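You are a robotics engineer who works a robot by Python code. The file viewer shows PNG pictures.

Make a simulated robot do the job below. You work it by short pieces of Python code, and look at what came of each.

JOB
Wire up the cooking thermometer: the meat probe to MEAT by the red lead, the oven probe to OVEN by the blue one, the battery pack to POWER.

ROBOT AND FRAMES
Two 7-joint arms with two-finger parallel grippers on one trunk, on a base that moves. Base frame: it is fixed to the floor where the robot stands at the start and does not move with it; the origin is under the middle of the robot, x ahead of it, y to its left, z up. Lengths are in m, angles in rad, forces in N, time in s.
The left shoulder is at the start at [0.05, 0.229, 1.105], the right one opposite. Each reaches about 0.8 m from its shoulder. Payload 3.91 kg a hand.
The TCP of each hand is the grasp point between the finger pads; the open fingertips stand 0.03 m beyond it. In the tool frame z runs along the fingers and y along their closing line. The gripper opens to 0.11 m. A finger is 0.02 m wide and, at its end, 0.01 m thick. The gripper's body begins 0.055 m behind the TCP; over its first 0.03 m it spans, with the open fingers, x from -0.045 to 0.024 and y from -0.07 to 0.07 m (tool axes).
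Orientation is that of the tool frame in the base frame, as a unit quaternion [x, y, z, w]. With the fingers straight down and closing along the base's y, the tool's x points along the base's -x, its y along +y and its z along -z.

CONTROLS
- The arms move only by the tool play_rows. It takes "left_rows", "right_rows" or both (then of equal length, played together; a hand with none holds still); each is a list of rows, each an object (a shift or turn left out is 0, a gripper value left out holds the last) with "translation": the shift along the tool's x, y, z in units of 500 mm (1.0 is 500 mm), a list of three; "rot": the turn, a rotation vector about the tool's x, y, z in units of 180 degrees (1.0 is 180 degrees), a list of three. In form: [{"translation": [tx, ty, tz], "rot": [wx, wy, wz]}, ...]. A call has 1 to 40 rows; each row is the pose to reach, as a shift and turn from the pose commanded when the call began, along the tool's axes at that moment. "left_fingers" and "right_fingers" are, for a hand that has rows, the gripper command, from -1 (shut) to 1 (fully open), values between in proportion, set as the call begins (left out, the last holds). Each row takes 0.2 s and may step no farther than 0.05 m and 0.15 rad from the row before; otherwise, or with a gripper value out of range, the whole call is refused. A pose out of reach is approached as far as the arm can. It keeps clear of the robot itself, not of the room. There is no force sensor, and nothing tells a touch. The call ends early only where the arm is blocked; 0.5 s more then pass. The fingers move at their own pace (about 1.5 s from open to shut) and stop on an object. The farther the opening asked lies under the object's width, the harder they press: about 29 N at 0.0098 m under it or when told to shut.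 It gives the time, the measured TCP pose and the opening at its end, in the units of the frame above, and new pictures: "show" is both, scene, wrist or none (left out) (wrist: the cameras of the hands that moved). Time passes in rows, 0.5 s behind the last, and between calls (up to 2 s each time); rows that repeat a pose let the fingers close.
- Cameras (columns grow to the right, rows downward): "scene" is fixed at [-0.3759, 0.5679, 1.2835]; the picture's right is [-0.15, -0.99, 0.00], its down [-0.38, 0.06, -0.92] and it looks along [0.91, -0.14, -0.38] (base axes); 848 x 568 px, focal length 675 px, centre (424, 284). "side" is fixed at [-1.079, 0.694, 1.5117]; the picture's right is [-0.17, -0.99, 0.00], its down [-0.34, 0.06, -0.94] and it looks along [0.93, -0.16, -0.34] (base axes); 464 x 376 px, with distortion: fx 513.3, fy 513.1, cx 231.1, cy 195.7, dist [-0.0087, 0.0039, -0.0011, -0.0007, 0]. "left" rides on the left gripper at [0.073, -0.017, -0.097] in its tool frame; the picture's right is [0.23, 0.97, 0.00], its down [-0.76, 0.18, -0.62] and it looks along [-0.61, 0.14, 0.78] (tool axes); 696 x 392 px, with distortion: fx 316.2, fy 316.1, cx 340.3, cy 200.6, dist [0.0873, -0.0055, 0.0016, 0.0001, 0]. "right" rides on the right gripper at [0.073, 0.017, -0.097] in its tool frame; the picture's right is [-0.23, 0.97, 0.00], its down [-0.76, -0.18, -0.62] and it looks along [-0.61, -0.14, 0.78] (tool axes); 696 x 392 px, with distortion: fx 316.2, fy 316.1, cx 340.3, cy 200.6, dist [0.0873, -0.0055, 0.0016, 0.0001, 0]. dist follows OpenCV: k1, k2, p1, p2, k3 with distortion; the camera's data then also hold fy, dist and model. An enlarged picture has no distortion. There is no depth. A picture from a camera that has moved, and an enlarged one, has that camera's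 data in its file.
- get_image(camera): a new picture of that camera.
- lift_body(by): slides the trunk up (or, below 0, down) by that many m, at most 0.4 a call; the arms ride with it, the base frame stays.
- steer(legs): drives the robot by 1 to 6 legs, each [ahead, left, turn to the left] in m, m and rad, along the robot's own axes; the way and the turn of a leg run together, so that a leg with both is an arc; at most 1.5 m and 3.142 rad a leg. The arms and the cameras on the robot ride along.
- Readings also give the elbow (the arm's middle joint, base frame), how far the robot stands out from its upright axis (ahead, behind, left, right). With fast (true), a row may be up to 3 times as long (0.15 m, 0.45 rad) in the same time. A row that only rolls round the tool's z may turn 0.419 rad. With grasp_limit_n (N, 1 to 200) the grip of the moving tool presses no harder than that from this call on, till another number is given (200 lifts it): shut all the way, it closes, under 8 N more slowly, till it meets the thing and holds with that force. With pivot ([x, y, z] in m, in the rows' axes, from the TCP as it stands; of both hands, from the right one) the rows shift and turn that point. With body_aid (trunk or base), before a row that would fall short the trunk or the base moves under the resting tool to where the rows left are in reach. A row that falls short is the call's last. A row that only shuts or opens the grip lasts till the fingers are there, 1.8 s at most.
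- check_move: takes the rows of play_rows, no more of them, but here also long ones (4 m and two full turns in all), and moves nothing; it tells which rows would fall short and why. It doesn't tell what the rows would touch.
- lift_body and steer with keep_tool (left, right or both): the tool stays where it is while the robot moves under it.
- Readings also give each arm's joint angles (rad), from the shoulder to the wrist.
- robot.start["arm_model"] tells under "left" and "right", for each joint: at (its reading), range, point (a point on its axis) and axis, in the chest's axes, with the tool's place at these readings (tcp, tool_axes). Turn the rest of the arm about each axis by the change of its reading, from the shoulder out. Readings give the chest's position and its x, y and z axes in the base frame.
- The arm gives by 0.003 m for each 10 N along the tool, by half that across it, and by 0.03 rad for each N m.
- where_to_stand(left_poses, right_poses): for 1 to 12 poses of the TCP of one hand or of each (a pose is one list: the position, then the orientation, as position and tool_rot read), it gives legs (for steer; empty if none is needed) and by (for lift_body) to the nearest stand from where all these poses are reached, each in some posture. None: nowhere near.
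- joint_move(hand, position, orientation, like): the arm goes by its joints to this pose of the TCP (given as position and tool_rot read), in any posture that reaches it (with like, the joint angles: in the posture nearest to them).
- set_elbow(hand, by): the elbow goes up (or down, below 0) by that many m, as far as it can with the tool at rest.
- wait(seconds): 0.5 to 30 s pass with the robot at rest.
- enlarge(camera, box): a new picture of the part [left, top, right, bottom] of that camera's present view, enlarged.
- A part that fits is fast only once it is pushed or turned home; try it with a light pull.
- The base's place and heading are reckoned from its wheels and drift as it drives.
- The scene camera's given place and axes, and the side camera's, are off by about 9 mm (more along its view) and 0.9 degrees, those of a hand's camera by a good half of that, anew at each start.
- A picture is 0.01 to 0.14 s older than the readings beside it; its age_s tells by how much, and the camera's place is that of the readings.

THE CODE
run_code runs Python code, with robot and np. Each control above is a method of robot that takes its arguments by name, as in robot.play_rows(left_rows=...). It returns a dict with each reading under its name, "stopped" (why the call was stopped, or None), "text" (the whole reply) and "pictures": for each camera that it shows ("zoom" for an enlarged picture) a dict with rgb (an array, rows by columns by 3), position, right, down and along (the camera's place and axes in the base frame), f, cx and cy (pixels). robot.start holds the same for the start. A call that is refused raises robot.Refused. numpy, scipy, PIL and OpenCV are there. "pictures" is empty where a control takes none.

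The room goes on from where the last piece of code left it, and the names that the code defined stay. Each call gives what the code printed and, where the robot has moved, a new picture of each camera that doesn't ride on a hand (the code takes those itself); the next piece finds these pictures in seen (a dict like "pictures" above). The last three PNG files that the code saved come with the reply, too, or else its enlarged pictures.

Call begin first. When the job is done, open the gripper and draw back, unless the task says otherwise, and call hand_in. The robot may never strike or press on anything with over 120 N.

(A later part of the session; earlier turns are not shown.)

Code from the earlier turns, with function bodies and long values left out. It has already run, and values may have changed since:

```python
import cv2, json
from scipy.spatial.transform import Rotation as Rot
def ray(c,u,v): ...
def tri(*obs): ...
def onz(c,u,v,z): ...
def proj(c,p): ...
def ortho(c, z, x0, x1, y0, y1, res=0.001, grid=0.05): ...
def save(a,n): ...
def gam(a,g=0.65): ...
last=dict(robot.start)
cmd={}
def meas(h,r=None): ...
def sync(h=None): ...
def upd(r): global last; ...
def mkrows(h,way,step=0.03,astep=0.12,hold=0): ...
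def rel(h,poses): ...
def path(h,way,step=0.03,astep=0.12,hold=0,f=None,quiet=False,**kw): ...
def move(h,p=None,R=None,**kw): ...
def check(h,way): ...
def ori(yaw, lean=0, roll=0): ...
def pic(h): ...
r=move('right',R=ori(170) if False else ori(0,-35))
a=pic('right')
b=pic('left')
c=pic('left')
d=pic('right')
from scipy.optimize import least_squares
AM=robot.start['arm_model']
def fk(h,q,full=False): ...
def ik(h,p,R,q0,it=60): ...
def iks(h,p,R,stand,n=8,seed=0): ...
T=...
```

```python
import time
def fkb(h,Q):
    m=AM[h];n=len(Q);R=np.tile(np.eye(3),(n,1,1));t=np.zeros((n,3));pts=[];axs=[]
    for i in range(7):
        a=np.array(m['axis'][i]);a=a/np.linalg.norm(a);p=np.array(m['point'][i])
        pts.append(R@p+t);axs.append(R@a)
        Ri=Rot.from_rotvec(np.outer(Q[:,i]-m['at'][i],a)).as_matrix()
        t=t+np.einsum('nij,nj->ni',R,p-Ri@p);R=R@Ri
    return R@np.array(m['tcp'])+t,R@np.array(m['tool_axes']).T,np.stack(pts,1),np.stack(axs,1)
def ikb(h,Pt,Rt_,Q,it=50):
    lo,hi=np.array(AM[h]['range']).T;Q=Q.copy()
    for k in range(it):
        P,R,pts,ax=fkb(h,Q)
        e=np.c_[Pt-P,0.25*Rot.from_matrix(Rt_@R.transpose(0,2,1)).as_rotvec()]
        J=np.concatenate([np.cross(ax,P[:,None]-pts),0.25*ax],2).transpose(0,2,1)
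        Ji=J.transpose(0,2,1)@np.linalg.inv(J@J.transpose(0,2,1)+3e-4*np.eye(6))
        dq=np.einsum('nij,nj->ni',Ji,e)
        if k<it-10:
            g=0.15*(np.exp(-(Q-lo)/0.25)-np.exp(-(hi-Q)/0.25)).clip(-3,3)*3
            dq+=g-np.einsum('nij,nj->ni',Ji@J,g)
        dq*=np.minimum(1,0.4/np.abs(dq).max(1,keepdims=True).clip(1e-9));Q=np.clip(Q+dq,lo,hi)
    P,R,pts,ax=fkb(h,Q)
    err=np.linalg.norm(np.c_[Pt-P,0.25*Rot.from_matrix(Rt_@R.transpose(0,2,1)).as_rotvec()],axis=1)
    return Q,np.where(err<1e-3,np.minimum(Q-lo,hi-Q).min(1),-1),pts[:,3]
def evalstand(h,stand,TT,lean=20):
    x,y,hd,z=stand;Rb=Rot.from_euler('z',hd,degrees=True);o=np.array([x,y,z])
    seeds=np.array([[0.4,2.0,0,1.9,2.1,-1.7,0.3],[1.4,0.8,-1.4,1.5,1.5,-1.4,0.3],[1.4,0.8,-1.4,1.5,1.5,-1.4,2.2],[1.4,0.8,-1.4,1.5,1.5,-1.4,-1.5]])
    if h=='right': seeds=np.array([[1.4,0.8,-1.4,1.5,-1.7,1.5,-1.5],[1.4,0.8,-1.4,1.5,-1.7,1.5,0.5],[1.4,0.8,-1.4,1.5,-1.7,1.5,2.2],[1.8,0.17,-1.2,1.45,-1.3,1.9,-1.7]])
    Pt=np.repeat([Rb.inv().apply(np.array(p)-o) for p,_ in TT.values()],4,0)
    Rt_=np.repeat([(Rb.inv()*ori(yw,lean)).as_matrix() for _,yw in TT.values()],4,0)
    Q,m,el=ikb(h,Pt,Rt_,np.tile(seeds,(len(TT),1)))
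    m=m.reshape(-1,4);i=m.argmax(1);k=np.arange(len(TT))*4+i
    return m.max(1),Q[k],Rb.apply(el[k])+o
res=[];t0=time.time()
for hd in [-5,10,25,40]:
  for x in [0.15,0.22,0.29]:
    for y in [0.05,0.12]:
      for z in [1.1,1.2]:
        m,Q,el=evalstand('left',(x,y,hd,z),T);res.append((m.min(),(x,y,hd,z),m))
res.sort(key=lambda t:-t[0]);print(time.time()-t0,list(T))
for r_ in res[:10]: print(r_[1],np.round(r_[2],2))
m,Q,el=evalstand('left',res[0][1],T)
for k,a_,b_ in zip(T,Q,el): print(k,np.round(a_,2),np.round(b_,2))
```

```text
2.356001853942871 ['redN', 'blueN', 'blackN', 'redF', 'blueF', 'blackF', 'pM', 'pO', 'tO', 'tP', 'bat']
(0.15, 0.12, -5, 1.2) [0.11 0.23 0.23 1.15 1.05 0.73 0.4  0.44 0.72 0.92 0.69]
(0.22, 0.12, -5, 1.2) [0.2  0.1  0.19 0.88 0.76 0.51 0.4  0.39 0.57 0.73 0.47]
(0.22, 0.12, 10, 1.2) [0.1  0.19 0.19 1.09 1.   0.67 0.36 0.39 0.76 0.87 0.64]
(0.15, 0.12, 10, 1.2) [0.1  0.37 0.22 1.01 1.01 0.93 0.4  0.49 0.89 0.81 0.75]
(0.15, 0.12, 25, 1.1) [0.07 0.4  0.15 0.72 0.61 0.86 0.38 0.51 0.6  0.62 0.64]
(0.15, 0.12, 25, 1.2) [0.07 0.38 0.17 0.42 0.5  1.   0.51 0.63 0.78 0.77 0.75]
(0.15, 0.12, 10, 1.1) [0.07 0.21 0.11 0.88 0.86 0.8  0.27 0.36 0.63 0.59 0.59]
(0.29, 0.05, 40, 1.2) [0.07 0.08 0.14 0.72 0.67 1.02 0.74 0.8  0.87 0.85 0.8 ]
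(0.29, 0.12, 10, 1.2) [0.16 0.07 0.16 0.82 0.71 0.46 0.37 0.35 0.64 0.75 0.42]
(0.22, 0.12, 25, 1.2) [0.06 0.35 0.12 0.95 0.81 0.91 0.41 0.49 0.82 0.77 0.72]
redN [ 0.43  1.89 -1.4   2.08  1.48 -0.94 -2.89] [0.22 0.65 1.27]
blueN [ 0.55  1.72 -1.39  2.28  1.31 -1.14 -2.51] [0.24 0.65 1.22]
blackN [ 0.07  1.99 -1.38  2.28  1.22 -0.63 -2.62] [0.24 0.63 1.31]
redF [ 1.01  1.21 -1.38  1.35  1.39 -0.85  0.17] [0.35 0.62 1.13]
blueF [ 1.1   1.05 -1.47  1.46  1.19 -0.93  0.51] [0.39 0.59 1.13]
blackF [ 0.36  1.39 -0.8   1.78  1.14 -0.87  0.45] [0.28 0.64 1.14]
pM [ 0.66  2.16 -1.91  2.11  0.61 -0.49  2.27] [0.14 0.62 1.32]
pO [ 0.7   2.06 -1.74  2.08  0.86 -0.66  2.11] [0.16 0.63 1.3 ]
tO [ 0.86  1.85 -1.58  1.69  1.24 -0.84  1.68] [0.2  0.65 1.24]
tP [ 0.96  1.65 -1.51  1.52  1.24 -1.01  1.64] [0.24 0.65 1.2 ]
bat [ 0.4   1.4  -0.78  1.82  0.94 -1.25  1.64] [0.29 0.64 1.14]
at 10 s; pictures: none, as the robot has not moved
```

```python
res=[];t0=time.time()
for hd in [40,55,70,85]:
  for x in [0.25,0.31,0.37,0.42]:
    for y in [0.05,0.11,0.17]:
      for z in [1.1,1.18]:
        m,Q,el=evalstand('left',(x,y,hd,z),T)
        m=np.where(Q[:,6]<-2,-1,m)
        m2,Q2,el2=evalstand('right',(x,y,hd,z),T)
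        m2=np.where(el2[:,0]>0.68,-0.5,m2)
        res.append((m.min(),(x,y,hd,z),m,m2))
print(list(T))
res.sort(key=lambda t:-t[0])
for r_ in res[:8]: print(r_[1],np.round(r_[2],2),np.round(r_[3],2))
print()
def sc(t):
    m,m2=t[2],t[3]
    return min(m[3:6].min(),m[8:].min(),max(min(m[:3].min(),m[6:8].min()),min(m2[:3].min(),m2[6:8].min(),m2[9])))
res.sort(key=lambda t:-sc(t))
for r_ in res[:8]: print(r_[1],np.round(r_[2],2),np.round(r_[3],2))
```

```text
['redN', 'blueN', 'blackN', 'redF', 'blueF', 'blackF', 'pM', 'pO', 'tO', 'tP', 'bat']
(0.42, 0.05, 70, 1.18) [0.32 0.08 0.35 0.29 0.35 0.69 0.93 0.88 0.8  0.49 0.7 ] [-1.    0.05 -1.   -0.5  -0.5  -0.5  -1.   -1.   -1.   -1.   -0.5 ]
(0.42, 0.05, 55, 1.18) [0.24 0.03 0.34 0.78 0.73 0.89 0.83 0.83 0.87 0.84 0.79] [-1.  -1.  -1.  -1.  -0.5 -1.  -1.  -1.  -1.  -0.5 -1. ]
(0.37, 0.05, 40, 1.18) [0.17 0.   0.11 0.99 0.96 0.78 0.68 0.69 0.88 0.83 0.74] [-1.  -1.  -1.  -1.  -0.5 -1.  -1.  -1.  -1.  -1.  -1. ]
(0.25, 0.05, 40, 1.1) [ 0.05 -1.   -1.    0.62  0.58  0.86  0.66  0.67  0.69  0.69  0.69] [-1.  -1.  -1.  -1.   0.1 -1.  -1.  -1.  -1.  -1.  -1. ]
(0.25, 0.05, 40, 1.18) [ 0.03 -1.   -1.    0.44  0.52  0.95  0.74  0.83  0.82  0.77  0.78] [-1. -1. -1. -1. -1. -1. -1. -1. -1. -1. -1.]
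(0.25, 0.11, 40, 1.1) [-1.   -1.   -1.    0.67  0.55  0.86  0.42  0.52  0.64  0.64  0.65] [-1.    0.02 -1.   -1.    0.43  0.06 -1.   -1.   -1.   -1.    0.13]
(0.25, 0.11, 40, 1.18) [-1.   -1.   -1.    0.6   0.5   0.93  0.52  0.61  0.76  0.75  0.72] [-1.    0.   -1.   -1.    0.39 -1.   -1.   -1.   -1.   -1.    0.07]
(0.25, 0.17, 40, 1.1) [-1.   -1.   -1.    0.66  0.48  0.83  0.21  0.32  0.59  0.6   0.62] [-1.    0.19 -1.    0.23 -0.5   0.3  -1.   -1.   -1.   -1.    0.36]

(0.42, 0.05, 70, 1.18) [0.32 0.08 0.35 0.29 0.35 0.69 0.93 0.88 0.8  0.49 0.7 ] [-1.    0.05 -1.   -0.5  -0.5  -0.5  -1.   -1.   -1.   -1.   -0.5 ]
(0.42, 0.05, 55, 1.18) [0.24 0.03 0.34 0.78 0.73 0.89 0.83 0.83 0.87 0.84 0.79] [-1.  -1.  -1.  -1.  -0.5 -1.  -1.  -1.  -1.  -0.5 -1. ]
(0.37, 0.05, 40, 1.18) [0.17 0.   0.11 0.99 0.96 0.78 0.68 0.69 0.88 0.83 0.74] [-1.  -1.  -1.  -1.  -0.5 -1.  -1.  -1.  -1.  -1.  -1. ]
(0.42, 0.05, 40, 1.1) [ 0.22 -1.    0.31  0.87  0.69  0.54  0.61  0.58  0.74  0.69  0.51] [-0.5 -0.5 -0.5 -0.5 -0.5 -0.5 -0.5 -0.5 -0.5 -0.5 -0.5]
(0.42, 0.11, 40, 1.1) [ 0.05 -1.    0.1   0.74  0.58  0.37  0.38  0.34  0.66  0.64  0.34] [-0.5 -0.5 -0.5 -0.5 -0.5 -0.5 -0.5 -0.5 -0.5 -0.5 -0.5]
(0.42, 0.17, 40, 1.1) [-1.   -1.   -1.    0.59  0.5   0.23  0.16  0.13  0.43  0.53  0.21] [-0.5 -0.5 -0.5 -0.5 -0.5 -0.5 -0.5 -0.5 -0.5 -0.5 -0.5]
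(0.25, 0.05, 40, 1.1) [ 0.05 -1.   -1.    0.62  0.58  0.86  0.66  0.67  0.69  0.69  0.69] [-1.  -1.  -1.  -1.   0.1 -1.  -1.  -1.  -1.  -1.  -1. ]
(0.25, 0.05, 40, 1.18) [ 0.03 -1.   -1.    0.44  0.52  0.95  0.74  0.83  0.82  0.77  0.78] [-1. -1. -1. -1. -1. -1. -1. -1. -1. -1. -1.]
at 10 s; pictures: none, as the robot has not moved
```

```python
res=[]
for hd in [45,52,60,68]:
  for x in [0.28,0.32,0.36]:
    for y in [-0.07,-0.03,0.01]:
      for z in [1.08,1.13,1.18]:
        m,Q,el=evalstand('left',(x,y,hd,z),T)
        m=np.where(Q[:,6]<-2,-1,m)
        res.append((m.min(),(x,y,hd,z),m))
res.sort(key=lambda t:-t[0])
for r_ in res[:12]: print(r_[1],np.round(r_[2],2))
m,Q,el=evalstand('left',res[0][1],T)
for k,a_,b_ in zip(T,Q,el): print(k,np.round(a_,2),np.round(b_,2))
```

```text
(0.36, -0.03, 45, 1.18) [0.35 0.07 0.4  0.64 0.8  0.99 1.06 0.98 0.76 0.46 0.86]
(0.36, -0.03, 45, 1.08) [0.33 0.06 0.36 0.79 0.83 0.82 0.8  0.74 0.73 0.66 0.71]
(0.32, -0.03, 45, 1.08) [0.31 0.05 0.31 0.5  0.71 0.82 0.76 0.72 0.73 0.34 0.72]
(0.36, -0.03, 45, 1.13) [0.35 0.04 0.37 0.77 0.84 0.9  0.94 0.86 0.82 0.6  0.78]
(0.36, 0.01, 52, 1.18) [0.26 0.03 0.27 0.57 0.6  0.96 0.99 0.91 0.88 0.6  0.82]
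(0.36, 0.01, 60, 1.08) [0.3  0.02 0.3  0.32 0.42 0.79 0.74 0.72 0.73 0.24 0.72]
(0.32, -0.03, 45, 1.13) [0.3  0.01 0.31 0.38 0.68 0.89 0.89 0.83 0.71 0.15 0.78]
(0.28, -0.07, 45, 1.08) [ 0.38  0.13  0.33 -1.    0.39  0.79  0.76  0.74 -1.   -1.    0.74]
(0.28, -0.07, 45, 1.13) [ 0.42  0.09  0.37 -1.    0.14  0.8   0.87  0.83 -1.   -1.    0.82]
(0.28, -0.07, 45, 1.18) [ 0.44  0.12  0.37 -1.   -1.    0.68  0.98  0.93 -1.   -1.    0.76]
(0.28, -0.03, 45, 1.08) [ 0.28  0.03  0.27 -1.    0.52  0.81  0.74  0.71  0.56 -1.    0.72]
(0.28, -0.03, 45, 1.13) [ 0.28  0.01  0.25 -1.    0.49  0.88  0.85  0.8   0.49 -1.    0.79]
redN [ 1.17  1.17 -1.54  1.5   1.26 -1.54  2.65] [0.13 0.45 1.13]
blueN [ 0.87  1.19 -1.23  1.86  1.17 -1.68  2.93] [0.11 0.44 1.1 ]
blackN [ 0.38  1.35 -0.7   1.72  1.12 -1.6   2.6 ] [0.05 0.41 1.11]
redF [ 1.25  0.34 -1.4   0.68  1.53 -1.07 -0.6 ] [0.37 0.43 1.09]
blueF [ 1.24  0.4  -1.51  1.13  1.37 -1.04 -0.15] [0.36 0.44 1.09]
blackF [ 1.19  0.74 -1.47  1.32  1.44 -1.02 -0.32] [0.26 0.46 1.09]
pM [ 1.08  1.41 -1.45  1.42  1.27 -0.94  0.84] [0.06 0.43 1.15]
pO [ 1.14  1.26 -1.46  1.4   1.19 -1.03  0.96] [0.1  0.44 1.13]
tO [ 1.27  0.82 -1.45  0.8   1.25 -1.09  0.75] [0.23 0.47 1.11]
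tP [ 1.31  0.55 -1.44  0.49  1.24 -1.09  0.72] [0.32 0.46 1.11]
bat [ 1.28  0.75 -1.55  1.38  1.09 -1.15  1.  ] [0.26 0.47 1.11]
at 10 s; pictures: none, as the robot has not moved
```

```python
stand=(0.32,0.0,45,1.105)
Rb=Rot.from_euler('z',45,degrees=True)
for q in [[0.3,0.05,0.9,1.5,0,0,0],[0.1,0.1,0.9,1.3,0,0.3,0],[0.0,0.15,0,0.3,0,0,0],[0.3,0.05,-0.9,1.5,0,0,0],[0.1,0.1,-0.7,1.3,0,0,0],[0.1,0.1,-0.7,1.3,0,-0.7,0],[0.1,0.1,-0.7,1.3,0,0.7,0]]:
    P,R,pts,ax=fk('right',np.array(q),True)
    print(q,'elbow',pts[3],'wrist',pts[5],'tcp',P,'z',R[:,2],'x',R[:,0],'| base x: el %.2f wr %.2f tcp %.2f'%tuple(Rb.apply(v)[0]+0.32 for v in (pts[3],pts[5],P)))
print(last['right_joint angles'])
```

```text
[0.3, 0.05, 0.9, 1.5, 0, 0, 0] elbow [ 0.1531 -0.2602 -0.2913] wrist [ 0.3387 -0.4951 -0.2648] tcp [ 0.4531 -0.644  -0.2357] z [ 0.6017 -0.7839  0.1531] x [ 0.2532  0.0055 -0.9674] | base x: el 0.61 wr 0.91 tcp 1.10
[0.1, 0.1, 0.9, 1.3, 0, 0.3, 0] elbow [ 0.093  -0.2756 -0.3041] wrist [ 0.2762 -0.5065 -0.3629] tcp [ 0.3917 -0.6539 -0.3309] z [ 0.6075 -0.7762  0.1687] x [ 0.1171 -0.1226 -0.9855] | base x: el 0.58 wr 0.87 tcp 1.06
[0.0, 0.15, 0, 0.3, 0, 0, 0] elbow [ 0.07   -0.2753 -0.3065] wrist [ 0.1396 -0.319  -0.5957] tcp [ 0.1957 -0.346  -0.7751] z [ 0.2955 -0.1428 -0.9446] x [-0.9553 -0.0443 -0.2922] | base x: el 0.56 wr 0.64 tcp 0.70
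[0.3, 0.05, -0.9, 1.5, 0, 0, 0] elbow [ 0.1536 -0.2288 -0.2928] wrist [ 0.346   0.0021 -0.2886] tcp [ 0.4646  0.1498 -0.2737] z [0.6248 0.7768 0.0785] x [ 0.2516 -0.1052 -0.9621] | base x: el 0.59 wr 0.56 tcp 0.54
[0.1, 0.1, -0.7, 1.3, 0, 0, 0] elbow [ 0.0962 -0.2471 -0.3066] wrist [ 0.3237 -0.0752 -0.4017] tcp [ 0.4692  0.0372 -0.4497] z [ 0.7661  0.5909 -0.2529] x [-0.1096 -0.2677 -0.9573] | base x: el 0.56 wr 0.60 tcp 0.63
[0.1, 0.1, -0.7, 1.3, 0, -0.7, 0] elbow [ 0.0962 -0.2471 -0.3066] wrist [ 0.3237 -0.0752 -0.4017] tcp [ 0.4215 -0.022  -0.5556] z [ 0.5153  0.2795 -0.8101] x [-0.5773 -0.5854 -0.5692] | base x: el 0.56 wr 0.60 tcp 0.63
[0.1, 0.1, -0.7, 1.3, 0, 0.7, 0] elbow [ 0.0962 -0.2471 -0.3066] wrist [ 0.3237 -0.0752 -0.4017] tcp [ 0.4484  0.0435 -0.3212] z [0.6565 0.6244 0.4233] x [ 0.4097  0.176  -0.8951] | base x: el 0.56 wr 0.60 tcp 0.61
[2.513, 0.293, -2.161, 1.627, -0.466, 1.11, -0.667]
at 10 s; pictures: none, as the robot has not moved
```

```python
q=np.array([0.25,0.05,-0.85,1.4,0,-1.1,0])
P,R=fk('right',q);P=P+np.array(last['chest position']);print(P,R)
r=upd(robot.joint_move(hand='right',position=P.tolist(),orientation=Rot.from_matrix(R).as_quat().tolist(),like=q.tolist()));print(r['text'])
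sync('right')
move('left',R=ori(40,0))
```

```text
[0.4268 0.0192 0.6079] [[-0.5468 -0.7198  0.4278]
 [-0.7316  0.6592  0.174 ]
 [-0.4072 -0.2178 -0.887 ]]
time: 15.2
left_position: [0.2936, 0.4341, 1.1305]
left_tool_rot: [0.966, -0.259, -0.001, -0.001]
left_finger_gap: 0.1099
left_joint angles: [0.346, 2.363, -0.197, 1.911, 2.344, -1.541, 2.719]
left_elbow: [-0.0045, 0.4485, 1.3174]
right_position: [0.4265, 0.019, 0.6078]
right_tool_rot: [-0.411, 0.88, -0.013, 0.237]
right_finger_gap: 0.1099
right_joint angles: [0.239, 0.047, -0.841, 1.407, -0.01, -1.1, -0.003]
right_elbow: [0.1359, -0.2288, 0.8096]
trunk travel left (down, up): [-0.325, 0.178]
robot x, y, heading: [0.0034, 0.0035, -0.004]
stands out: [0.491, 0.295, 0.514, 0.296]
chest position: [-0.001, -0.0003, 1.1048]
chest axes: [[1.0, 0.0, 0.0], [0.0, 1.0, 0.0001], [0.0, -0.0001, 1.0]]
left at [0.293  0.4338 1.131 ] err [-0.2 -0.3  0.4] rot [ 0.0032 -0.0031 -0.0002] gap 0.1099 elbow [0.0097, 0.4974, 1.252]
at 19 s; pictures: scene, side
```

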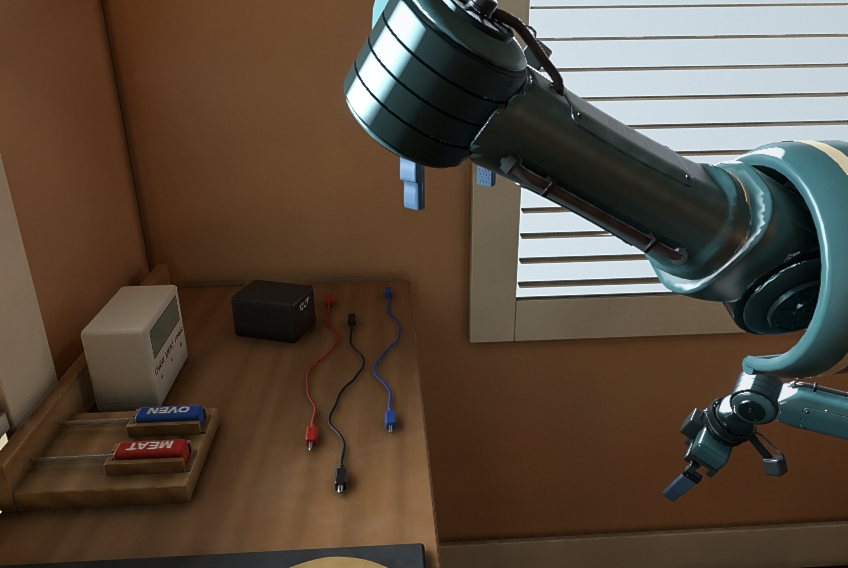

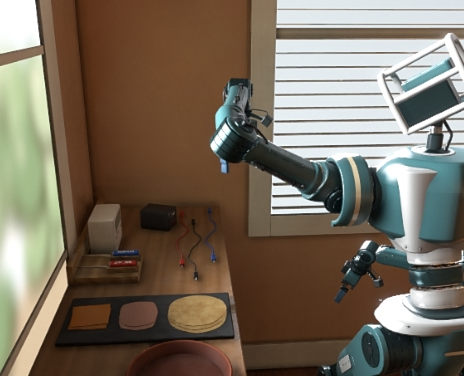

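```python
r=upd(robot.steer(legs=[[0.17,0,0],[0,0,np.radians(45)],[0.105,-0.105,0]]));print(r['text']);sync()
c=pic('left');save(gam(c['rgb']),'a.png')
```

```text
time: 23.6
left_position: [0.215, 0.5151, 1.1318]
left_tool_rot: [-0.677, 0.736, 0.001, 0.0]
left_finger_gap: 0.1099
left_joint angles: [0.403, 2.084, -0.031, 1.911, 2.162, -1.766, 0.984]
left_elbow: [-0.0318, 0.3571, 1.2515]
right_position: [0.6034, 0.3173, 0.6081]
right_tool_rot: [0.719, -0.653, -0.079, -0.226]
right_finger_gap: 0.1099
right_joint angles: [0.239, 0.047, -0.843, 1.407, -0.01, -1.1, -0.003]
right_elbow: [0.574, -0.0653, 0.8026]
trunk travel left (down, up): [-0.325, 0.178]
robot x, y, heading: [0.3168, -0.0025, 0.787]
stands out: [0.491, 0.295, 0.569, 0.296]
chest position: [0.3169, -0.0008, 1.1062]
chest axes: [[0.7046, 0.7097, 0.0002], [-0.7097, 0.7046, -0.0001], [-0.0002, 0.0, 1.0]]
at 24 s; pictures: scene, side, a.png
```

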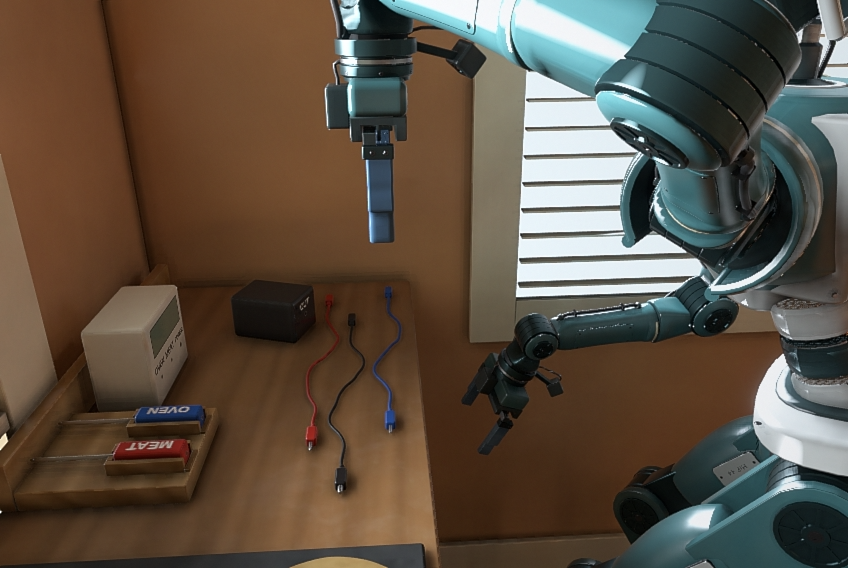

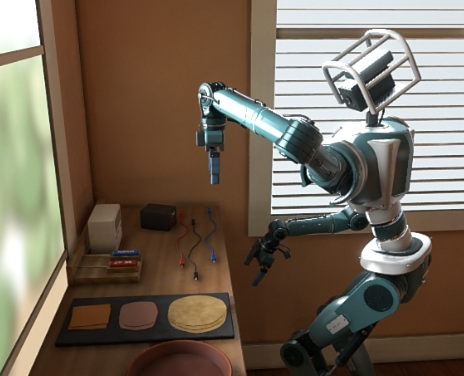

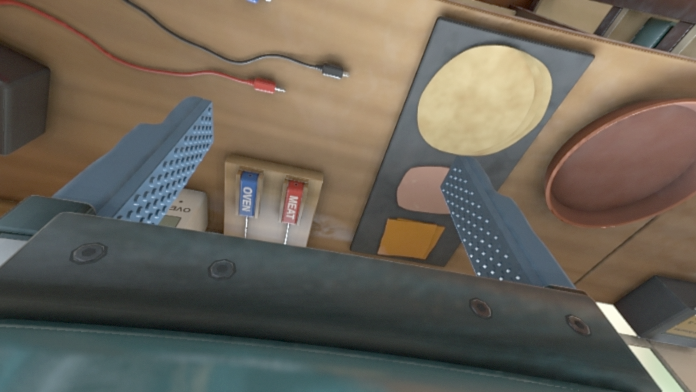

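```python
def zoom(h,box):
    r=upd(robot.enlarge(camera=h,box=[int(round(b)) for b in box]));c=dict(r['pictures']['zoom'])
    if h in cmd: c['tool']=meas(h);c['cmd']=cmd[h];c['q']=np.array(last[h+'_joint angles']);c['hand']=h
    return c
def flip(a): return np.ascontiguousarray(a[::-1,::-1])
move('left',(0.29,0.62,0.96),ori(85,20))
V=[pic('left')];save(gam(V[0]['rgb']),'a.png')
t0=time.time();z=zoom('left',[200,40,480,200]);print(time.time()-t0,{k:v for k,v in z.items() if k!='rgb'},z['rgb'].shape);save(gam(z['rgb']),'b.png')
print({k:v for k,v in V[0].items() if k!='rgb'})
```

```text
left at [0.293  0.6188 0.9595] err [ 3.  -1.2 -0.5] rot [ 0.0024 -0.0009  0.0024] gap 0.1099 elbow [0.0249, 0.4338, 1.2226]
1.0521330833435059 {'position': array([0.3005, 0.5153, 1.0244]), 'right': array([-0.9881, -0.1313, -0.0799]), 'down': array([-0.1367,  0.5126,  0.8477]), 'along': array([-0.0704,  0.8486, -0.5245]), 'f': 784.4, 'cx': 348.7, 'cy': 391.0, 'age_s': 0.111, 'tool': (array([0.293 , 0.6188, 0.9595]), Rotation.from_matrix(array([[-0.0794, -0.9964,  0.0299],
                            [-0.9355,  0.0848,  0.343 ],
                            [-0.3443, -0.0007, -0.9389]]))), 'cmd': (array([0.29, 0.62, 0.96]), Rotation.from_matrix(array([[-0.0819, -0.9962,  0.0298],
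                            [-0.9361,  0.0872,  0.3407],
                            [-0.342 ,  0.    , -0.9397]]))), 'q': array([-0.246,  1.981,  0.093,  1.974,  1.534, -1.131,  1.251]), 'hand': 'left'} (390, 696, 3)
{'position': array([0.3005, 0.5153, 1.0244]), 'right': array([-0.9881, -0.1313, -0.0799]), 'down': array([-0.1367,  0.5126,  0.8477]), 'along': array([-0.0704,  0.8486, -0.5245]), 'f': 316.2, 'cx': 340.3, 'cy': 200.6, 'fy': 316.1, 'dist': array([ 0.0873, -0.0055,  0.0016,  0.0001,  0.    ]), 'model': 'radial', 'age_s': 0.111, 'tool': (array([0.293 , 0.6188, 0.9595]), Rotation.from_matrix(array([[-0.0794, -0.9964,  0.0299],
                            [-0.9355,  0.0848,  0.343 ],
                            [-0.3443, -0.0007, -0.9389]]))), 'cmd': (array([0.29, 0.62, 0.96]), Rotation.from_matrix(array([[-0.0819, -0.9962,  0.0298],
                            [-0.9361,  0.0872,  0.3407],
                            [-0.342 ,  0.    , -0.9397]]))), 'q': array([-0.246,  1.981,  0.093,  1.974,  1.534, -1.131,  1.251]), 'hand': 'left'}
at 26 s; pictures: scene, side, a.png, b.png
```

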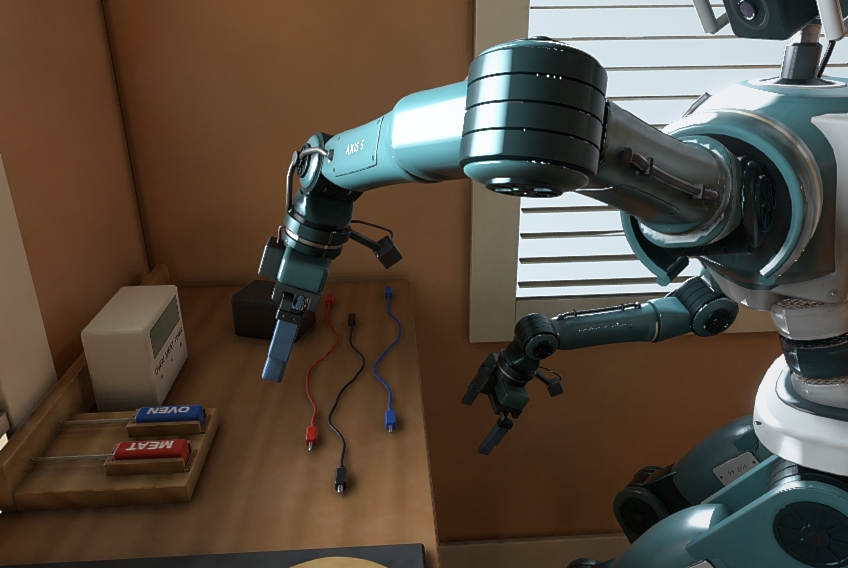

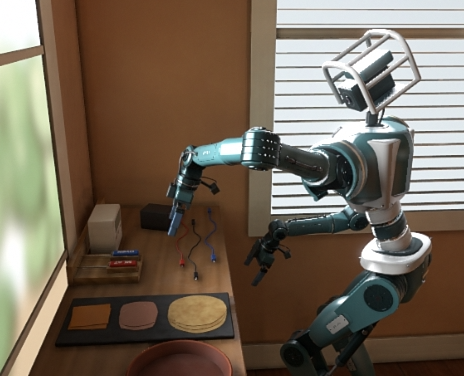

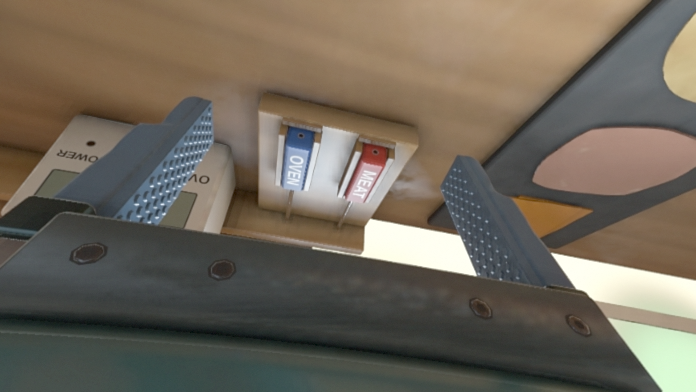

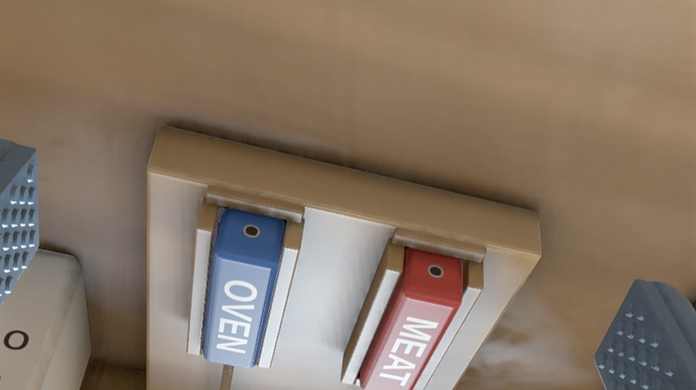

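```python
def anchor(h,w=1.0):
    p,R=meas(h);p0,R0=cmd[h]
    cmd[h]=(p0+w*(p-p0),Rot.from_rotvec(w*(R*R0.inv()).as_rotvec())*R0)
anchor('left')
def zat(h,u,v,k=6):
    W,H=(848,568) if h=='scene' else ((464,376) if h=='side' else (696,392))
    w,hh=W/k,H/k
    l=min(max(u-w/2,0),W-w);t=min(max(v-hh/2,0),H-hh)
    return zoom(h,[l,t,l+w,t+hh])
move('left',(0.26,0.67,0.90),ori(85,20))
c=pic('left');uv=proj(c,(0.256,0.727,0.835));print(uv)
z=zat('left',*uv);save(gam(z['rgb']),'a.png')
move('left',(0.26,0.64,0.93));move('left',(0.45,0.70,0.92))
c=pic('left');save(gam(c['rgb']),'b.png');uv=proj(c,(0.468,0.781,0.842))
z=zat('left',*uv);save(gam(z['rgb']),'c.png')
```

```text
left at [0.2576 0.6714 0.9003] err [-2.4  1.4  0.3] rot [-0.0035 -0.0022 -0.0051] gap 0.1099 elbow [0.0231, 0.449, 1.1914]
[339.4251 159.2154]
left at [0.2583 0.6405 0.9315] err [-1.7  0.5  1.5] rot [ 0.001  -0.0013 -0.0035] gap 0.1099 elbow [0.0032, 0.4298, 1.1982]
left at [0.4491 0.7011 0.9196] err [-0.9  1.1 -0.4] rot [-0.0021 -0.0014 -0.002 ] gap 0.1099 elbow [0.2093, 0.4845, 1.2176]
at 30 s; pictures: scene, side, a.png, b.png, c.png
```

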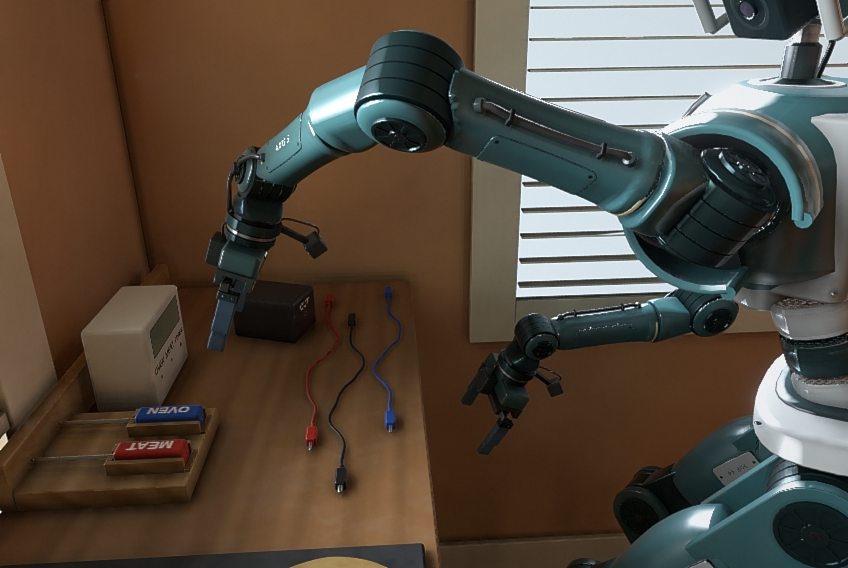

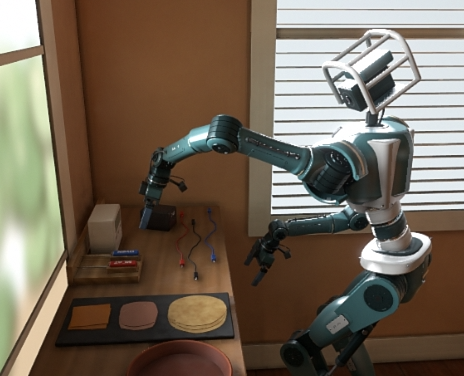

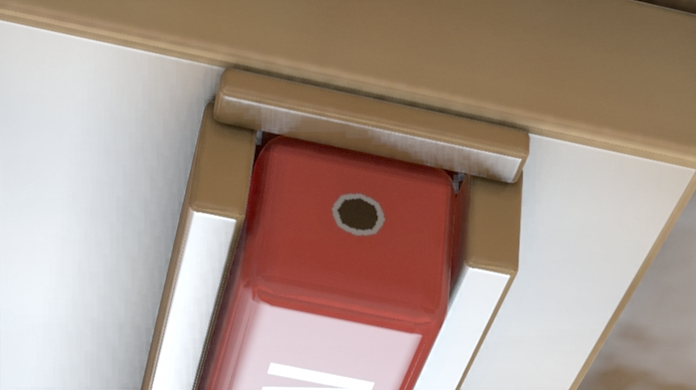

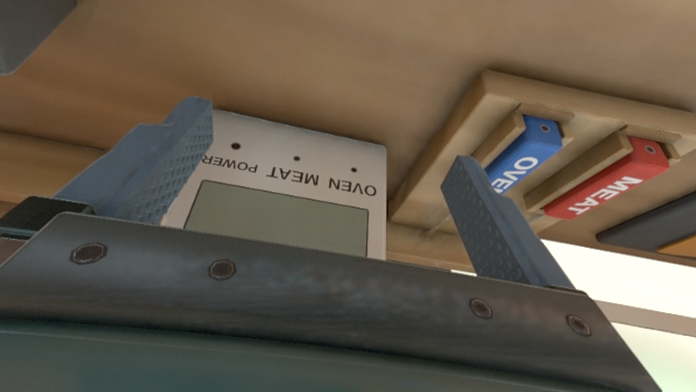

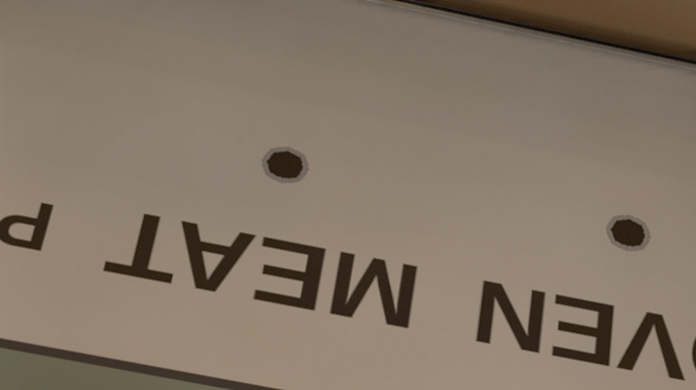

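```python
def blobs(z,dmin=8,dmax=110):
    g=cv2.GaussianBlur(z['rgb'].max(2).astype('f4'),(0,0),1.0)
    out=[]
    for th in np.unique(np.round(np.geomspace(6,120,26))):
        n,lab,st,ce=cv2.connectedComponentsWithStats((g<th).astype('u1'))
        for i in range(1,n):
            x,y,w,h,a=st[i]
            if not(dmin<=max(w,h)<=dmax) or a<40 or x<4 or y<4 or x+w>g.shape[1]-4 or y+h>g.shape[0]-4: continue
            yy,xx=np.nonzero(lab[y:y+h,x:x+w]==i);C=np.cov(np.c_[xx,yy].T);ev=np.sqrt(np.linalg.eigvalsh(C))
            fill=a/(4*np.pi*ev[0]*ev[1])
            if fill>0.975 and ev[0]/ev[1]>0.28: out.append((ce[i][0],ce[i][1],4*ev[1],4*ev[0],th))
    gs=[]
    for o in out:
        for G in gs:
            if np.hypot(G[0][0]-o[0],G[0][1]-o[1])<4: G.append(o);break
        else: gs.append([o])
    return [np.median(np.array(G),0) for G in gs if len(G)>=2]
def findsock(z,uv,rad=170,dia=None):
    B=[b for b in blobs(z) if np.hypot(b[0]-uv[0],b[1]-uv[1])<rad and (dia is None or 0.6*dia<b[2]<1.5*dia)]
    if not B: return None
    return min(B,key=lambda b:np.hypot(b[0]-uv[0],b[1]-uv[1]))
LM={'pM':np.array([0.256,0.727,0.835]),'pO':np.array([0.324,0.723,0.835]),'tO':np.array([0.429,0.786,0.842]),'tM':np.array([0.468,0.7815,0.842]),'tP':np.array([0.507,0.777,0.842]),'bat':np.array([0.59,0.607,0.842])}
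DIA={'pM':.004,'pO':.004,'tO':.004,'tM':.004,'tP':.006,'bat':.006}
fmask=np.zeros((392,696),'u1')
cv2.fillPoly(fmask,[np.array([(0,190),(45,190),(130,118),(160,115),(185,92),(218,95),(218,150),(165,222),(475,268),(436,190),(455,150),(482,155),(520,198),(585,285),(696,392),(0,392)])],1)
def look(names,h='left',mask=True,fix=lambda c:c):
    c=pic(h);obs={};tiles=[]
    for n in names:
        uv=proj(fix(c),LM[n]);d=(LM[n]-c['position'])@c['along']
        if d<0.03 or not(12<uv[0]<684 and 10<uv[1]<380) or (mask and fmask[int(uv[1]),int(uv[0])]): continue
        z=zat(h,*uv);u2=proj(fix(z),LM[n]);b=findsock(z,u2,dia=DIA[n]*z['f']/d)
        if b is None: continue
        obs[n]=((b[0]-z['cx'])/z['f'],(b[1]-z['cy'])/z['f'],b[2]/z['f'],b[3]/z['f'])
        t=cv2.getRectSubPix(gam(z['rgb']),(90,90),(float(b[0]),float(b[1])));cv2.putText(t,n,(2,10),0,0.4,(255,255,0));cv2.circle(t,(45,45),1,(0,255,0),-1);tiles.append(t)
    c['obs']=obs;c['tiles']=tiles;c['chest']=(np.array(last['chest position']),np.array(last['chest axes']))
    return c
def sheet(tiles,n=12):
    tiles=list(tiles)
    while len(tiles)%n: tiles.append(np.zeros_like(tiles[0]))
    return np.vstack([np.hstack(tiles[i:i+n]) for i in range(0,len(tiles),n)])
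V=[look(LM)];print(V[0]['obs'])
for p,o in [((0.40,0.66,0.93),(85,20,0)),((0.36,0.66,0.90),(85,25,0)),((0.30,0.67,0.90),(85,20,0)),((0.27,0.69,0.90),(60,15,0)),((0.33,0.67,0.90),(115,20,0))]:
    move('left',p,ori(*o),hold=2);V.append(look(LM));print(list(V[-1]['obs']))
save(sheet([t for v in V for t in v['tiles']]),'a.png')
```

```text
{'pM': (np.float64(0.9394471419112779), np.float64(-0.17084970205252703), np.float64(0.012117816272560127), np.float64(0.007615857074808999)), 'pO': (np.float64(0.6237454990129208), np.float64(-0.2210170092372677), np.float64(0.02306638790214941), np.float64(0.012154622812592674)), 'tO': (np.float64(0.04272651220796636), np.float64(-0.09725441087112739), np.float64(0.017830174760879405), np.float64(0.013460944142375234)), 'tM': (np.float64(-0.1375887065706727), np.float64(-0.1329614782165621), np.float64(0.018780434541626177), np.float64(0.014036746670184714)), 'tP': (np.float64(-0.32705893337510394), np.float64(-0.17063653779761706), np.float64(0.028461542727355613), np.float64(0.020822902889554327))}
left at [0.3991 0.6606 0.9294] err [-0.9  0.6 -0.6] rot [ 0.0009 -0.0036 -0.0067] gap 0.1099 elbow [0.149, 0.4732, 1.2387]
['pM', 'pO', 'tO', 'tM']
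left at [0.3579 0.6617 0.9008] err [-2.1  1.7  0.8] rot [-0.0053  0.0026 -0.002 ] gap 0.1099 elbow [0.1212, 0.4718, 1.2318]
['pO', 'tO']
left at [0.3002 0.6716 0.9023] err [0.2 1.6 2.3] rot [-0.0018 -0.0012 -0.0035] gap 0.1099 elbow [0.0659, 0.4605, 1.2128]
['pM', 'pO', 'tP']
left at [0.2681 0.6908 0.9006] err [-1.9  0.8  0.6] rot [-0.0052 -0.0025 -0.0068] gap 0.1099 elbow [0.0331, 0.4548, 1.1838]
['pM', 'pO']
left at [0.3269 0.6697 0.9012] err [-3.1 -0.3  1.2] rot [-0.0005 -0.0028 -0.0025] gap 0.1099 elbow [0.1406, 0.473, 1.2429]
['pM', 'pO', 'tO']
at 37 s; pictures: scene, side, a.png
```

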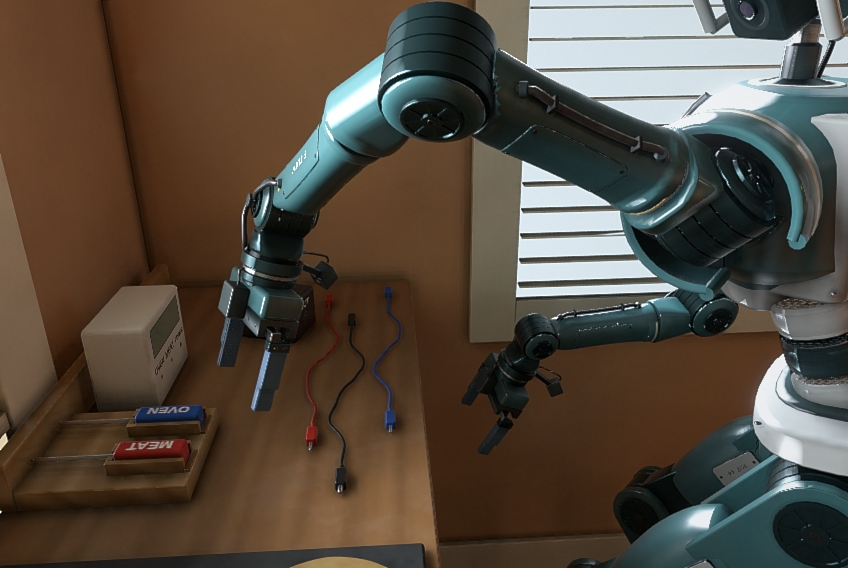

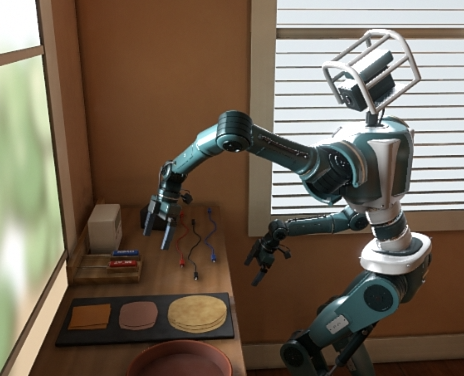

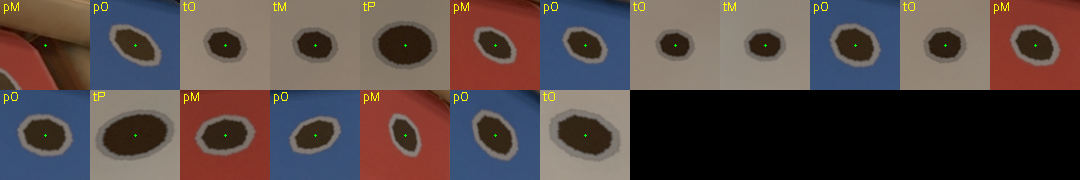

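```python
V[0]['obs'].pop('pM')
n0=len(V)
for p,o in [((0.40,0.67,0.93),(120,15,0)),((0.46,0.71,0.93),(110,20,0)),((0.46,0.73,0.91),(85,20,0)),((0.44,0.71,0.91),(85,38,0)),((0.43,0.72,0.94),(85,0,0)),((0.42,0.71,0.93),(55,20,0)),((0.42,0.70,0.93),(80,20,18)),((0.42,0.70,0.93),(85,20,-18)),((0.53,0.55,0.94),(55,15,0)),((0.55,0.55,0.91),(65,20,0)),((0.52,0.55,0.91),(35,20,0)),((0.42,0.60,0.99),(85,15,0)),((0.29,0.68,0.93),(85,0,0)),((0.29,0.68,0.90),(85,35,0))]:
    if np.linalg.norm(np.array(p)-cmd['left'][0])>0.1: move('left',cmd['left'][0]+[0,-0.01,0.04],quiet=True)
    move('left',p,ori(*o),hold=2);V.append(look(LM));print(list(V[-1]['obs']))
save(sheet([t for v in V[n0:] for t in v['tiles']]),'a.png')
```

```text
left at [0.3979 0.6707 0.9306] err [-2.1  0.7  0.6] rot [-0.0041 -0.0024  0.0016] gap 0.1099 elbow [0.1925, 0.4814, 1.2373]
['pM', 'pO', 'tM']
left at [0.4588 0.7119 0.9318] err [-1.2  1.9  1.8] rot [ 0.0018 -0.0015 -0.0031] gap 0.1099 elbow [0.2473, 0.487, 1.2066]
['pM', 'pO', 'tO', 'tM', 'tP']
left at [0.4588 0.7317 0.9109] err [-1.2  1.7  0.9] rot [-0.0017  0.0011 -0.0002] gap 0.1099 elbow [0.2231, 0.4921, 1.1897]
['pO', 'tO', 'tM', 'tP']
left at [0.4391 0.7115 0.9095] err [-0.9  1.5 -0.5] rot [-0.0058  0.0007 -0.0009] gap 0.1099 elbow [0.2017, 0.4831, 1.2219]
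['pO', 'tO', 'tM', 'tP']
left at [0.4296 0.7205 0.9398] err [-0.4  0.5 -0.2] rot [-0.0042  0.0016 -0.0047] gap 0.1099 elbow [0.2471, 0.489, 1.1935]
['pO', 'tO', 'tM', 'tP']
left at [0.4196 0.7115 0.9295] err [-0.4  1.5 -0.5] rot [-0.003   0.0013 -0.0028] gap 0.1099 elbow [0.1645, 0.4856, 1.2213]
['tO', 'tM', 'tP']
left at [0.4199 0.7011 0.9309] err [-0.1  1.1  0.9] rot [-0.0025 -0.0011 -0.0004] gap 0.1099 elbow [0.2338, 0.4803, 1.2225]
['pM', 'pO', 'tO', 'tM']
left at [0.4194 0.7028 0.9305] err [-0.6  2.8  0.5] rot [-0.0017 -0.003   0.0026] gap 0.1099 elbow [0.1138, 0.485, 1.1895]
['pO', 'tO', 'tM', 'tP']
left at [0.5283 0.55   0.94  ] err [-1.7  0.   0. ] rot [-0.0042 -0.0028  0.0037] gap 0.1099 elbow [0.2255, 0.4739, 1.2418]
['tP', 'bat']
left at [0.5495 0.5504 0.9115] err [-0.5  0.4  1.5] rot [-0.0009  0.0011 -0.0034] gap 0.1099 elbow [0.2508, 0.4808, 1.2181]
['tP', 'bat']
left at [0.5192 0.5493 0.9108] err [-0.8 -0.7  0.8] rot [-0.0001  0.0015 -0.0045] gap 0.1099 elbow [0.1878, 0.4928, 1.2047]
['tO', 'tM', 'bat']
left at [0.4206 0.6015 0.9899] err [ 0.6  1.5 -0.1] rot [-0.0006 -0.0003  0.003 ] gap 0.1099 elbow [0.1298, 0.4709, 1.2368]
['pO', 'tO', 'tM', 'tP']
left at [0.2888 0.6797 0.9303] err [-1.2 -0.3  0.3] rot [-0.0015 -0.0014 -0.0018] gap 0.1099 elbow [0.0764, 0.477, 1.1831]
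['pM', 'pO']
left at [0.289  0.6814 0.8999] err [-1.   1.4 -0.1] rot [-0.0027  0.     -0.0018] gap 0.1099 elbow [0.0171, 0.452, 1.1429]
['pM', 'pO', 'tM']
at 62 s; pictures: scene, side, a.png
```

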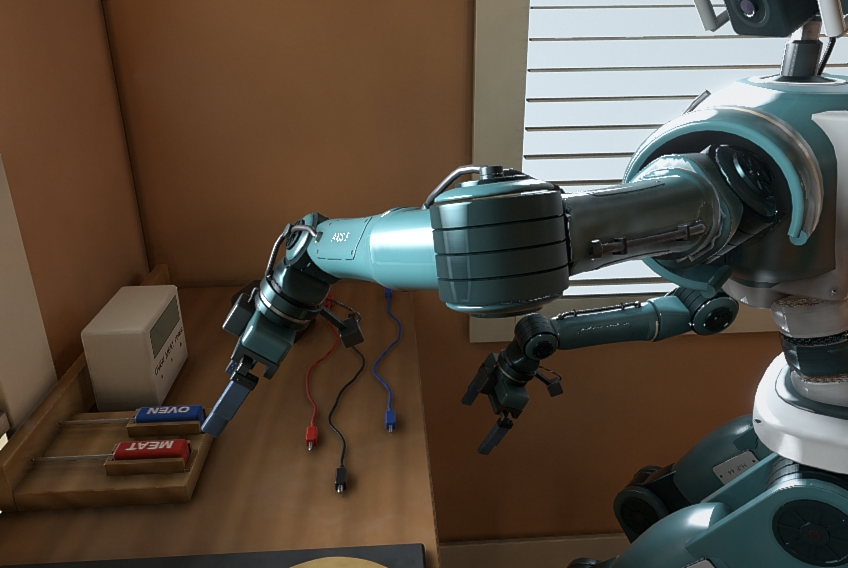

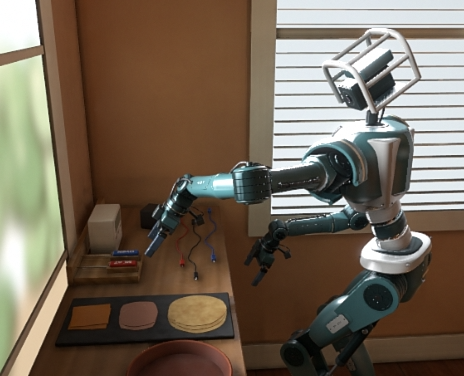

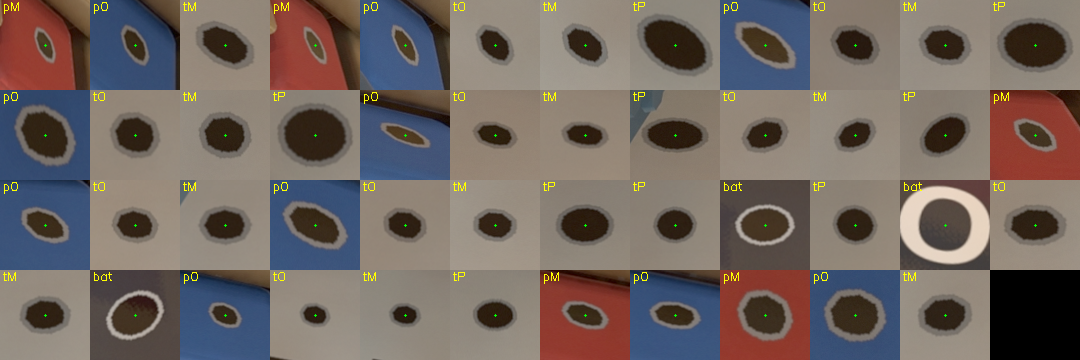

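```python
V[n0+9]['obs'].pop('bat')
def mount_of(c):
    p,R=c['tool'];return R.inv().apply(c['position']-p),R.inv()*Rot.from_matrix(np.c_[c['right'],c['down'],c['along']])
ms=[mount_of(v) for v in V]
M0p=np.mean([m[0] for m in ms],0);M0R=Rot.concatenate([m[1] for m in ms]).mean()
print(M0p,np.std([m[0] for m in ms],0),M0R.as_matrix())
def readpose(c):
    Rc=Rot.from_matrix(np.c_[c['right'],c['down'],c['along']]);return c['tool'][0],Rc*M0R.inv()
names=list(LM)
def BA(V,use,sp=0.0007,sr=0.0025,so=0.0004):
    n=len(V)
    rp=np.array([readpose(v)[0] for v in V]);rR=Rot.concatenate([readpose(v)[1] for v in V])
    cp=np.array([v['cmd'][0] for v in V]);cR=Rot.concatenate([v['cmd'][1] for v in V])
    I=np.array([(i,names.index(k)) for i,v in enumerate(V) for k in v['obs']]);O=np.array([v['obs'][k][:2] for v in V for k in v['obs']])
    c0=cp.mean(0)
    def parts(x):
        mp=M0p+x[:3];mR=M0R*Rot.from_rotvec(x[3:6]);L=x[12:30].reshape(6,3);d=x[30:].reshape(n,6)
        p=rp+d[:,:3];R=Rot.from_rotvec(d[:,3:])*rR
        W=Rot.from_rotvec(x[9:12]);pc=W.apply(cp-c0)+c0+x[6:9];Rc=W*cR
        dc=np.c_[p-pc,(R*Rc.inv()).as_rotvec()]
        C=p+R.apply(mp);CR=R*mR
        X=CR[I[:,0]].inv().apply(L[I[:,1]]-C[I[:,0]])
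        return X[:,:2]/X[:,2:]-O,d,dc,mp,mR,L,X
    s=np.array([sp]*3+[sr]*3)
    def f(x):
        e,d,dc,*_=parts(x)
        return np.r_[e.ravel()/so,(d/s).ravel()*use[0],(dc/s).ravel()*use[1],x[:3]/0.005,x[3:6]/0.01]
    x0=np.r_[np.zeros(12),np.array([LM[k] for k in names]).ravel(),np.zeros(6*n)]
    s_=least_squares(f,x0,x_scale=0.001)
    e,d,dc,mp,mR,L,X=parts(s_.x)
    cov=np.linalg.pinv(s_.jac.T@s_.jac);sd=np.sqrt(np.diag(cov))
    print('use',use,'cost',2*s_.cost,'px',e.std()*316,'read',d.std(0)*1000,'cmd',dc.std(0)*1000)
    print(' mount',s_.x[:6]*1000,'sd',sd[:6]*1000,'W',s_.x[6:12]*1000);print(L.T)
    return dict(mp=mp,mR=mR,L=L,d=d,dc=dc,x=s_.x,X=X,I=I,c0=c0)
B1=BA(V,(1,0.01));B2=BA(V,(0.01,1));B3=BA(V,(1,1))
```

```text
[ 0.0738 -0.0168 -0.0963] [0.001  0.0008 0.001 ] [[ 0.2265 -0.7617 -0.607 ]
 [ 0.974   0.1772  0.1411]
 [ 0.0001 -0.6232  0.7821]]
use (1, 0.01) cost 45.224475239901835 px 0.02034088146151002 read [0.5777 0.4177 0.4976 0.7891 1.112  0.9786] cmd [0.6926 0.6019 0.5372 1.7034 1.4144 2.6413]
 mount [-0.5425  2.0585 -5.6421 -5.7089 -3.4355 -3.5602] sd [0.6919 0.6674 0.9579 2.1227 2.1316 1.737 ] W [-1.01    0.975   0.49   -2.2845 -0.7009 -1.7278]
[[0.2524 0.3218 0.4305 0.4763 0.5222 0.5976]
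 [0.7366 0.7301 0.7978 0.7939 0.7899 0.6094]
 [0.836  0.8361 0.8362 0.8362 0.8361 0.8374]]
use (0.01, 1) cost 46.727145720218836 px 0.02421907442231624 read [0.7884 0.73   0.5922 1.3528 1.666  1.2922] cmd [0.4876 0.384  0.458  0.9491 1.0447 1.7238]
 mount [-1.5885  2.762  -4.7157 -2.8253 -5.905  -3.297 ] sd [0.6931 0.6677 0.9606 2.1269 2.1375 1.7412] W [-1.01    0.975   0.49   -2.2819 -0.7016 -1.727 ]
[[0.2527 0.3219 0.4307 0.4765 0.5224 0.5963]
 [0.7374 0.731  0.7984 0.7943 0.7902 0.6094]
 [0.8351 0.8352 0.8352 0.8353 0.8353 0.8382]]
use (1, 1) cost 107.90212692494478 px 0.025172356793438256 read [0.6432 0.5446 0.5152 0.9131 1.2252 0.9249] cmd [0.5455 0.4534 0.4677 1.2101 0.9849 2.047 ]
 mount [-1.0583  2.4965 -5.2426 -4.4016 -4.837  -3.559 ] sd [0.5203 0.5069 0.703  1.6441 1.608  1.2765] W [-1.01    0.975   0.49   -2.2841 -0.7012 -1.7278]
[[0.2525 0.3218 0.4305 0.4764 0.5223 0.5969]
 [0.737  0.7306 0.7981 0.7941 0.7901 0.6094]
 [0.8356 0.8357 0.8358 0.8358 0.8357 0.8379]]
at 62 s; pictures: none, as the robot has not moved
```

```python
MP,MR=B3['mp'],B3['mR']
for k,l in zip(names,B3['L']): LM[k]=l.copy()
W=Rot.from_rotvec(B3['x'][9:12]);c0=B3['c0']
cmd['left']=(W.apply(cmd['left'][0]-c0)+c0+B3['x'][6:9],W*cmd['left'][1])
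def toolest(c,wc=0.4):
    Rc=Rot.from_matrix(np.c_[c['right'],c['down'],c['along']])*M0R.inv()
    pc,Rcm=c['cmd']
    R=Rot.concatenate([Rc,c['tool'][1],Rcm]).mean([(1-wc)/2,(1-wc)/2,wc])
    p=(1-wc)*(0.6*c['tool'][0]+0.4*(c['position']-R.apply(M0p)))+wc*pc
    return p,R
def setpose(c,p,R):
    d=dict(c);Rm=(R*MR).as_matrix()
    d.update(position=p+R.apply(MP),right=Rm[:,0],down=Rm[:,1],along=Rm[:,2],est=(p,R),fixed=True);return d
def fix(c):
    if c.get('fixed'): return c
    return setpose(c,*toolest(c))
def zp(P,k=6,h='left'):
    c=pic(h);c=fix(c) if h=='left' else c
    z=zat(h,*proj(c,P),k=k);return fix(z) if h=='left' else z
def intool(c): return setpose(c,np.zeros(3),Rot.identity())
def mark(c,pts,g=0.65,col=(0,255,0)):
    im=gam(c['rgb'],g).copy()
    for u,v in np.atleast_2d(proj(c,pts)):
        if abs(u)<5000 and abs(v)<5000: cv2.circle(im,(int(round(u*16)),int(round(v*16))),24,col,-1,cv2.LINE_AA,4)
    return im
RN=np.array([0.298,0.603,0.815])
move('left',(0.30,0.63,0.94),ori(85,10),quiet=True)
move('left',(0.30,0.585,0.885),ori(85,0),hold=2)
c=fix(pic('left'));save(mark(intool(c),[(x,y*0.055,0.03) for x in(-0.01,0.01) for y in (-1,1)]),'a.png')
P1=zp(RN,3);save(mark(P1,RN),'b.png')
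move('left',(0.32,0.60,0.89),ori(170,10),hold=2)
P2=zp(RN,4);save(mark(P2,RN),'c.png')
```

```text
left at [0.2997 0.5855 0.8847] err [-0.3  0.5 -0.3] rot [-0.0042  0.0016 -0.0018] gap 0.1099 elbow [0.043, 0.4647, 1.1625]
left at [0.3208 0.6004 0.8907] err [0.8 0.4 0.7] rot [-0.0007  0.0023  0.0038] gap 0.1099 elbow [0.1019, 0.4811, 1.1945]
at 68 s; pictures: scene, side, a.png, b.png, c.png
```

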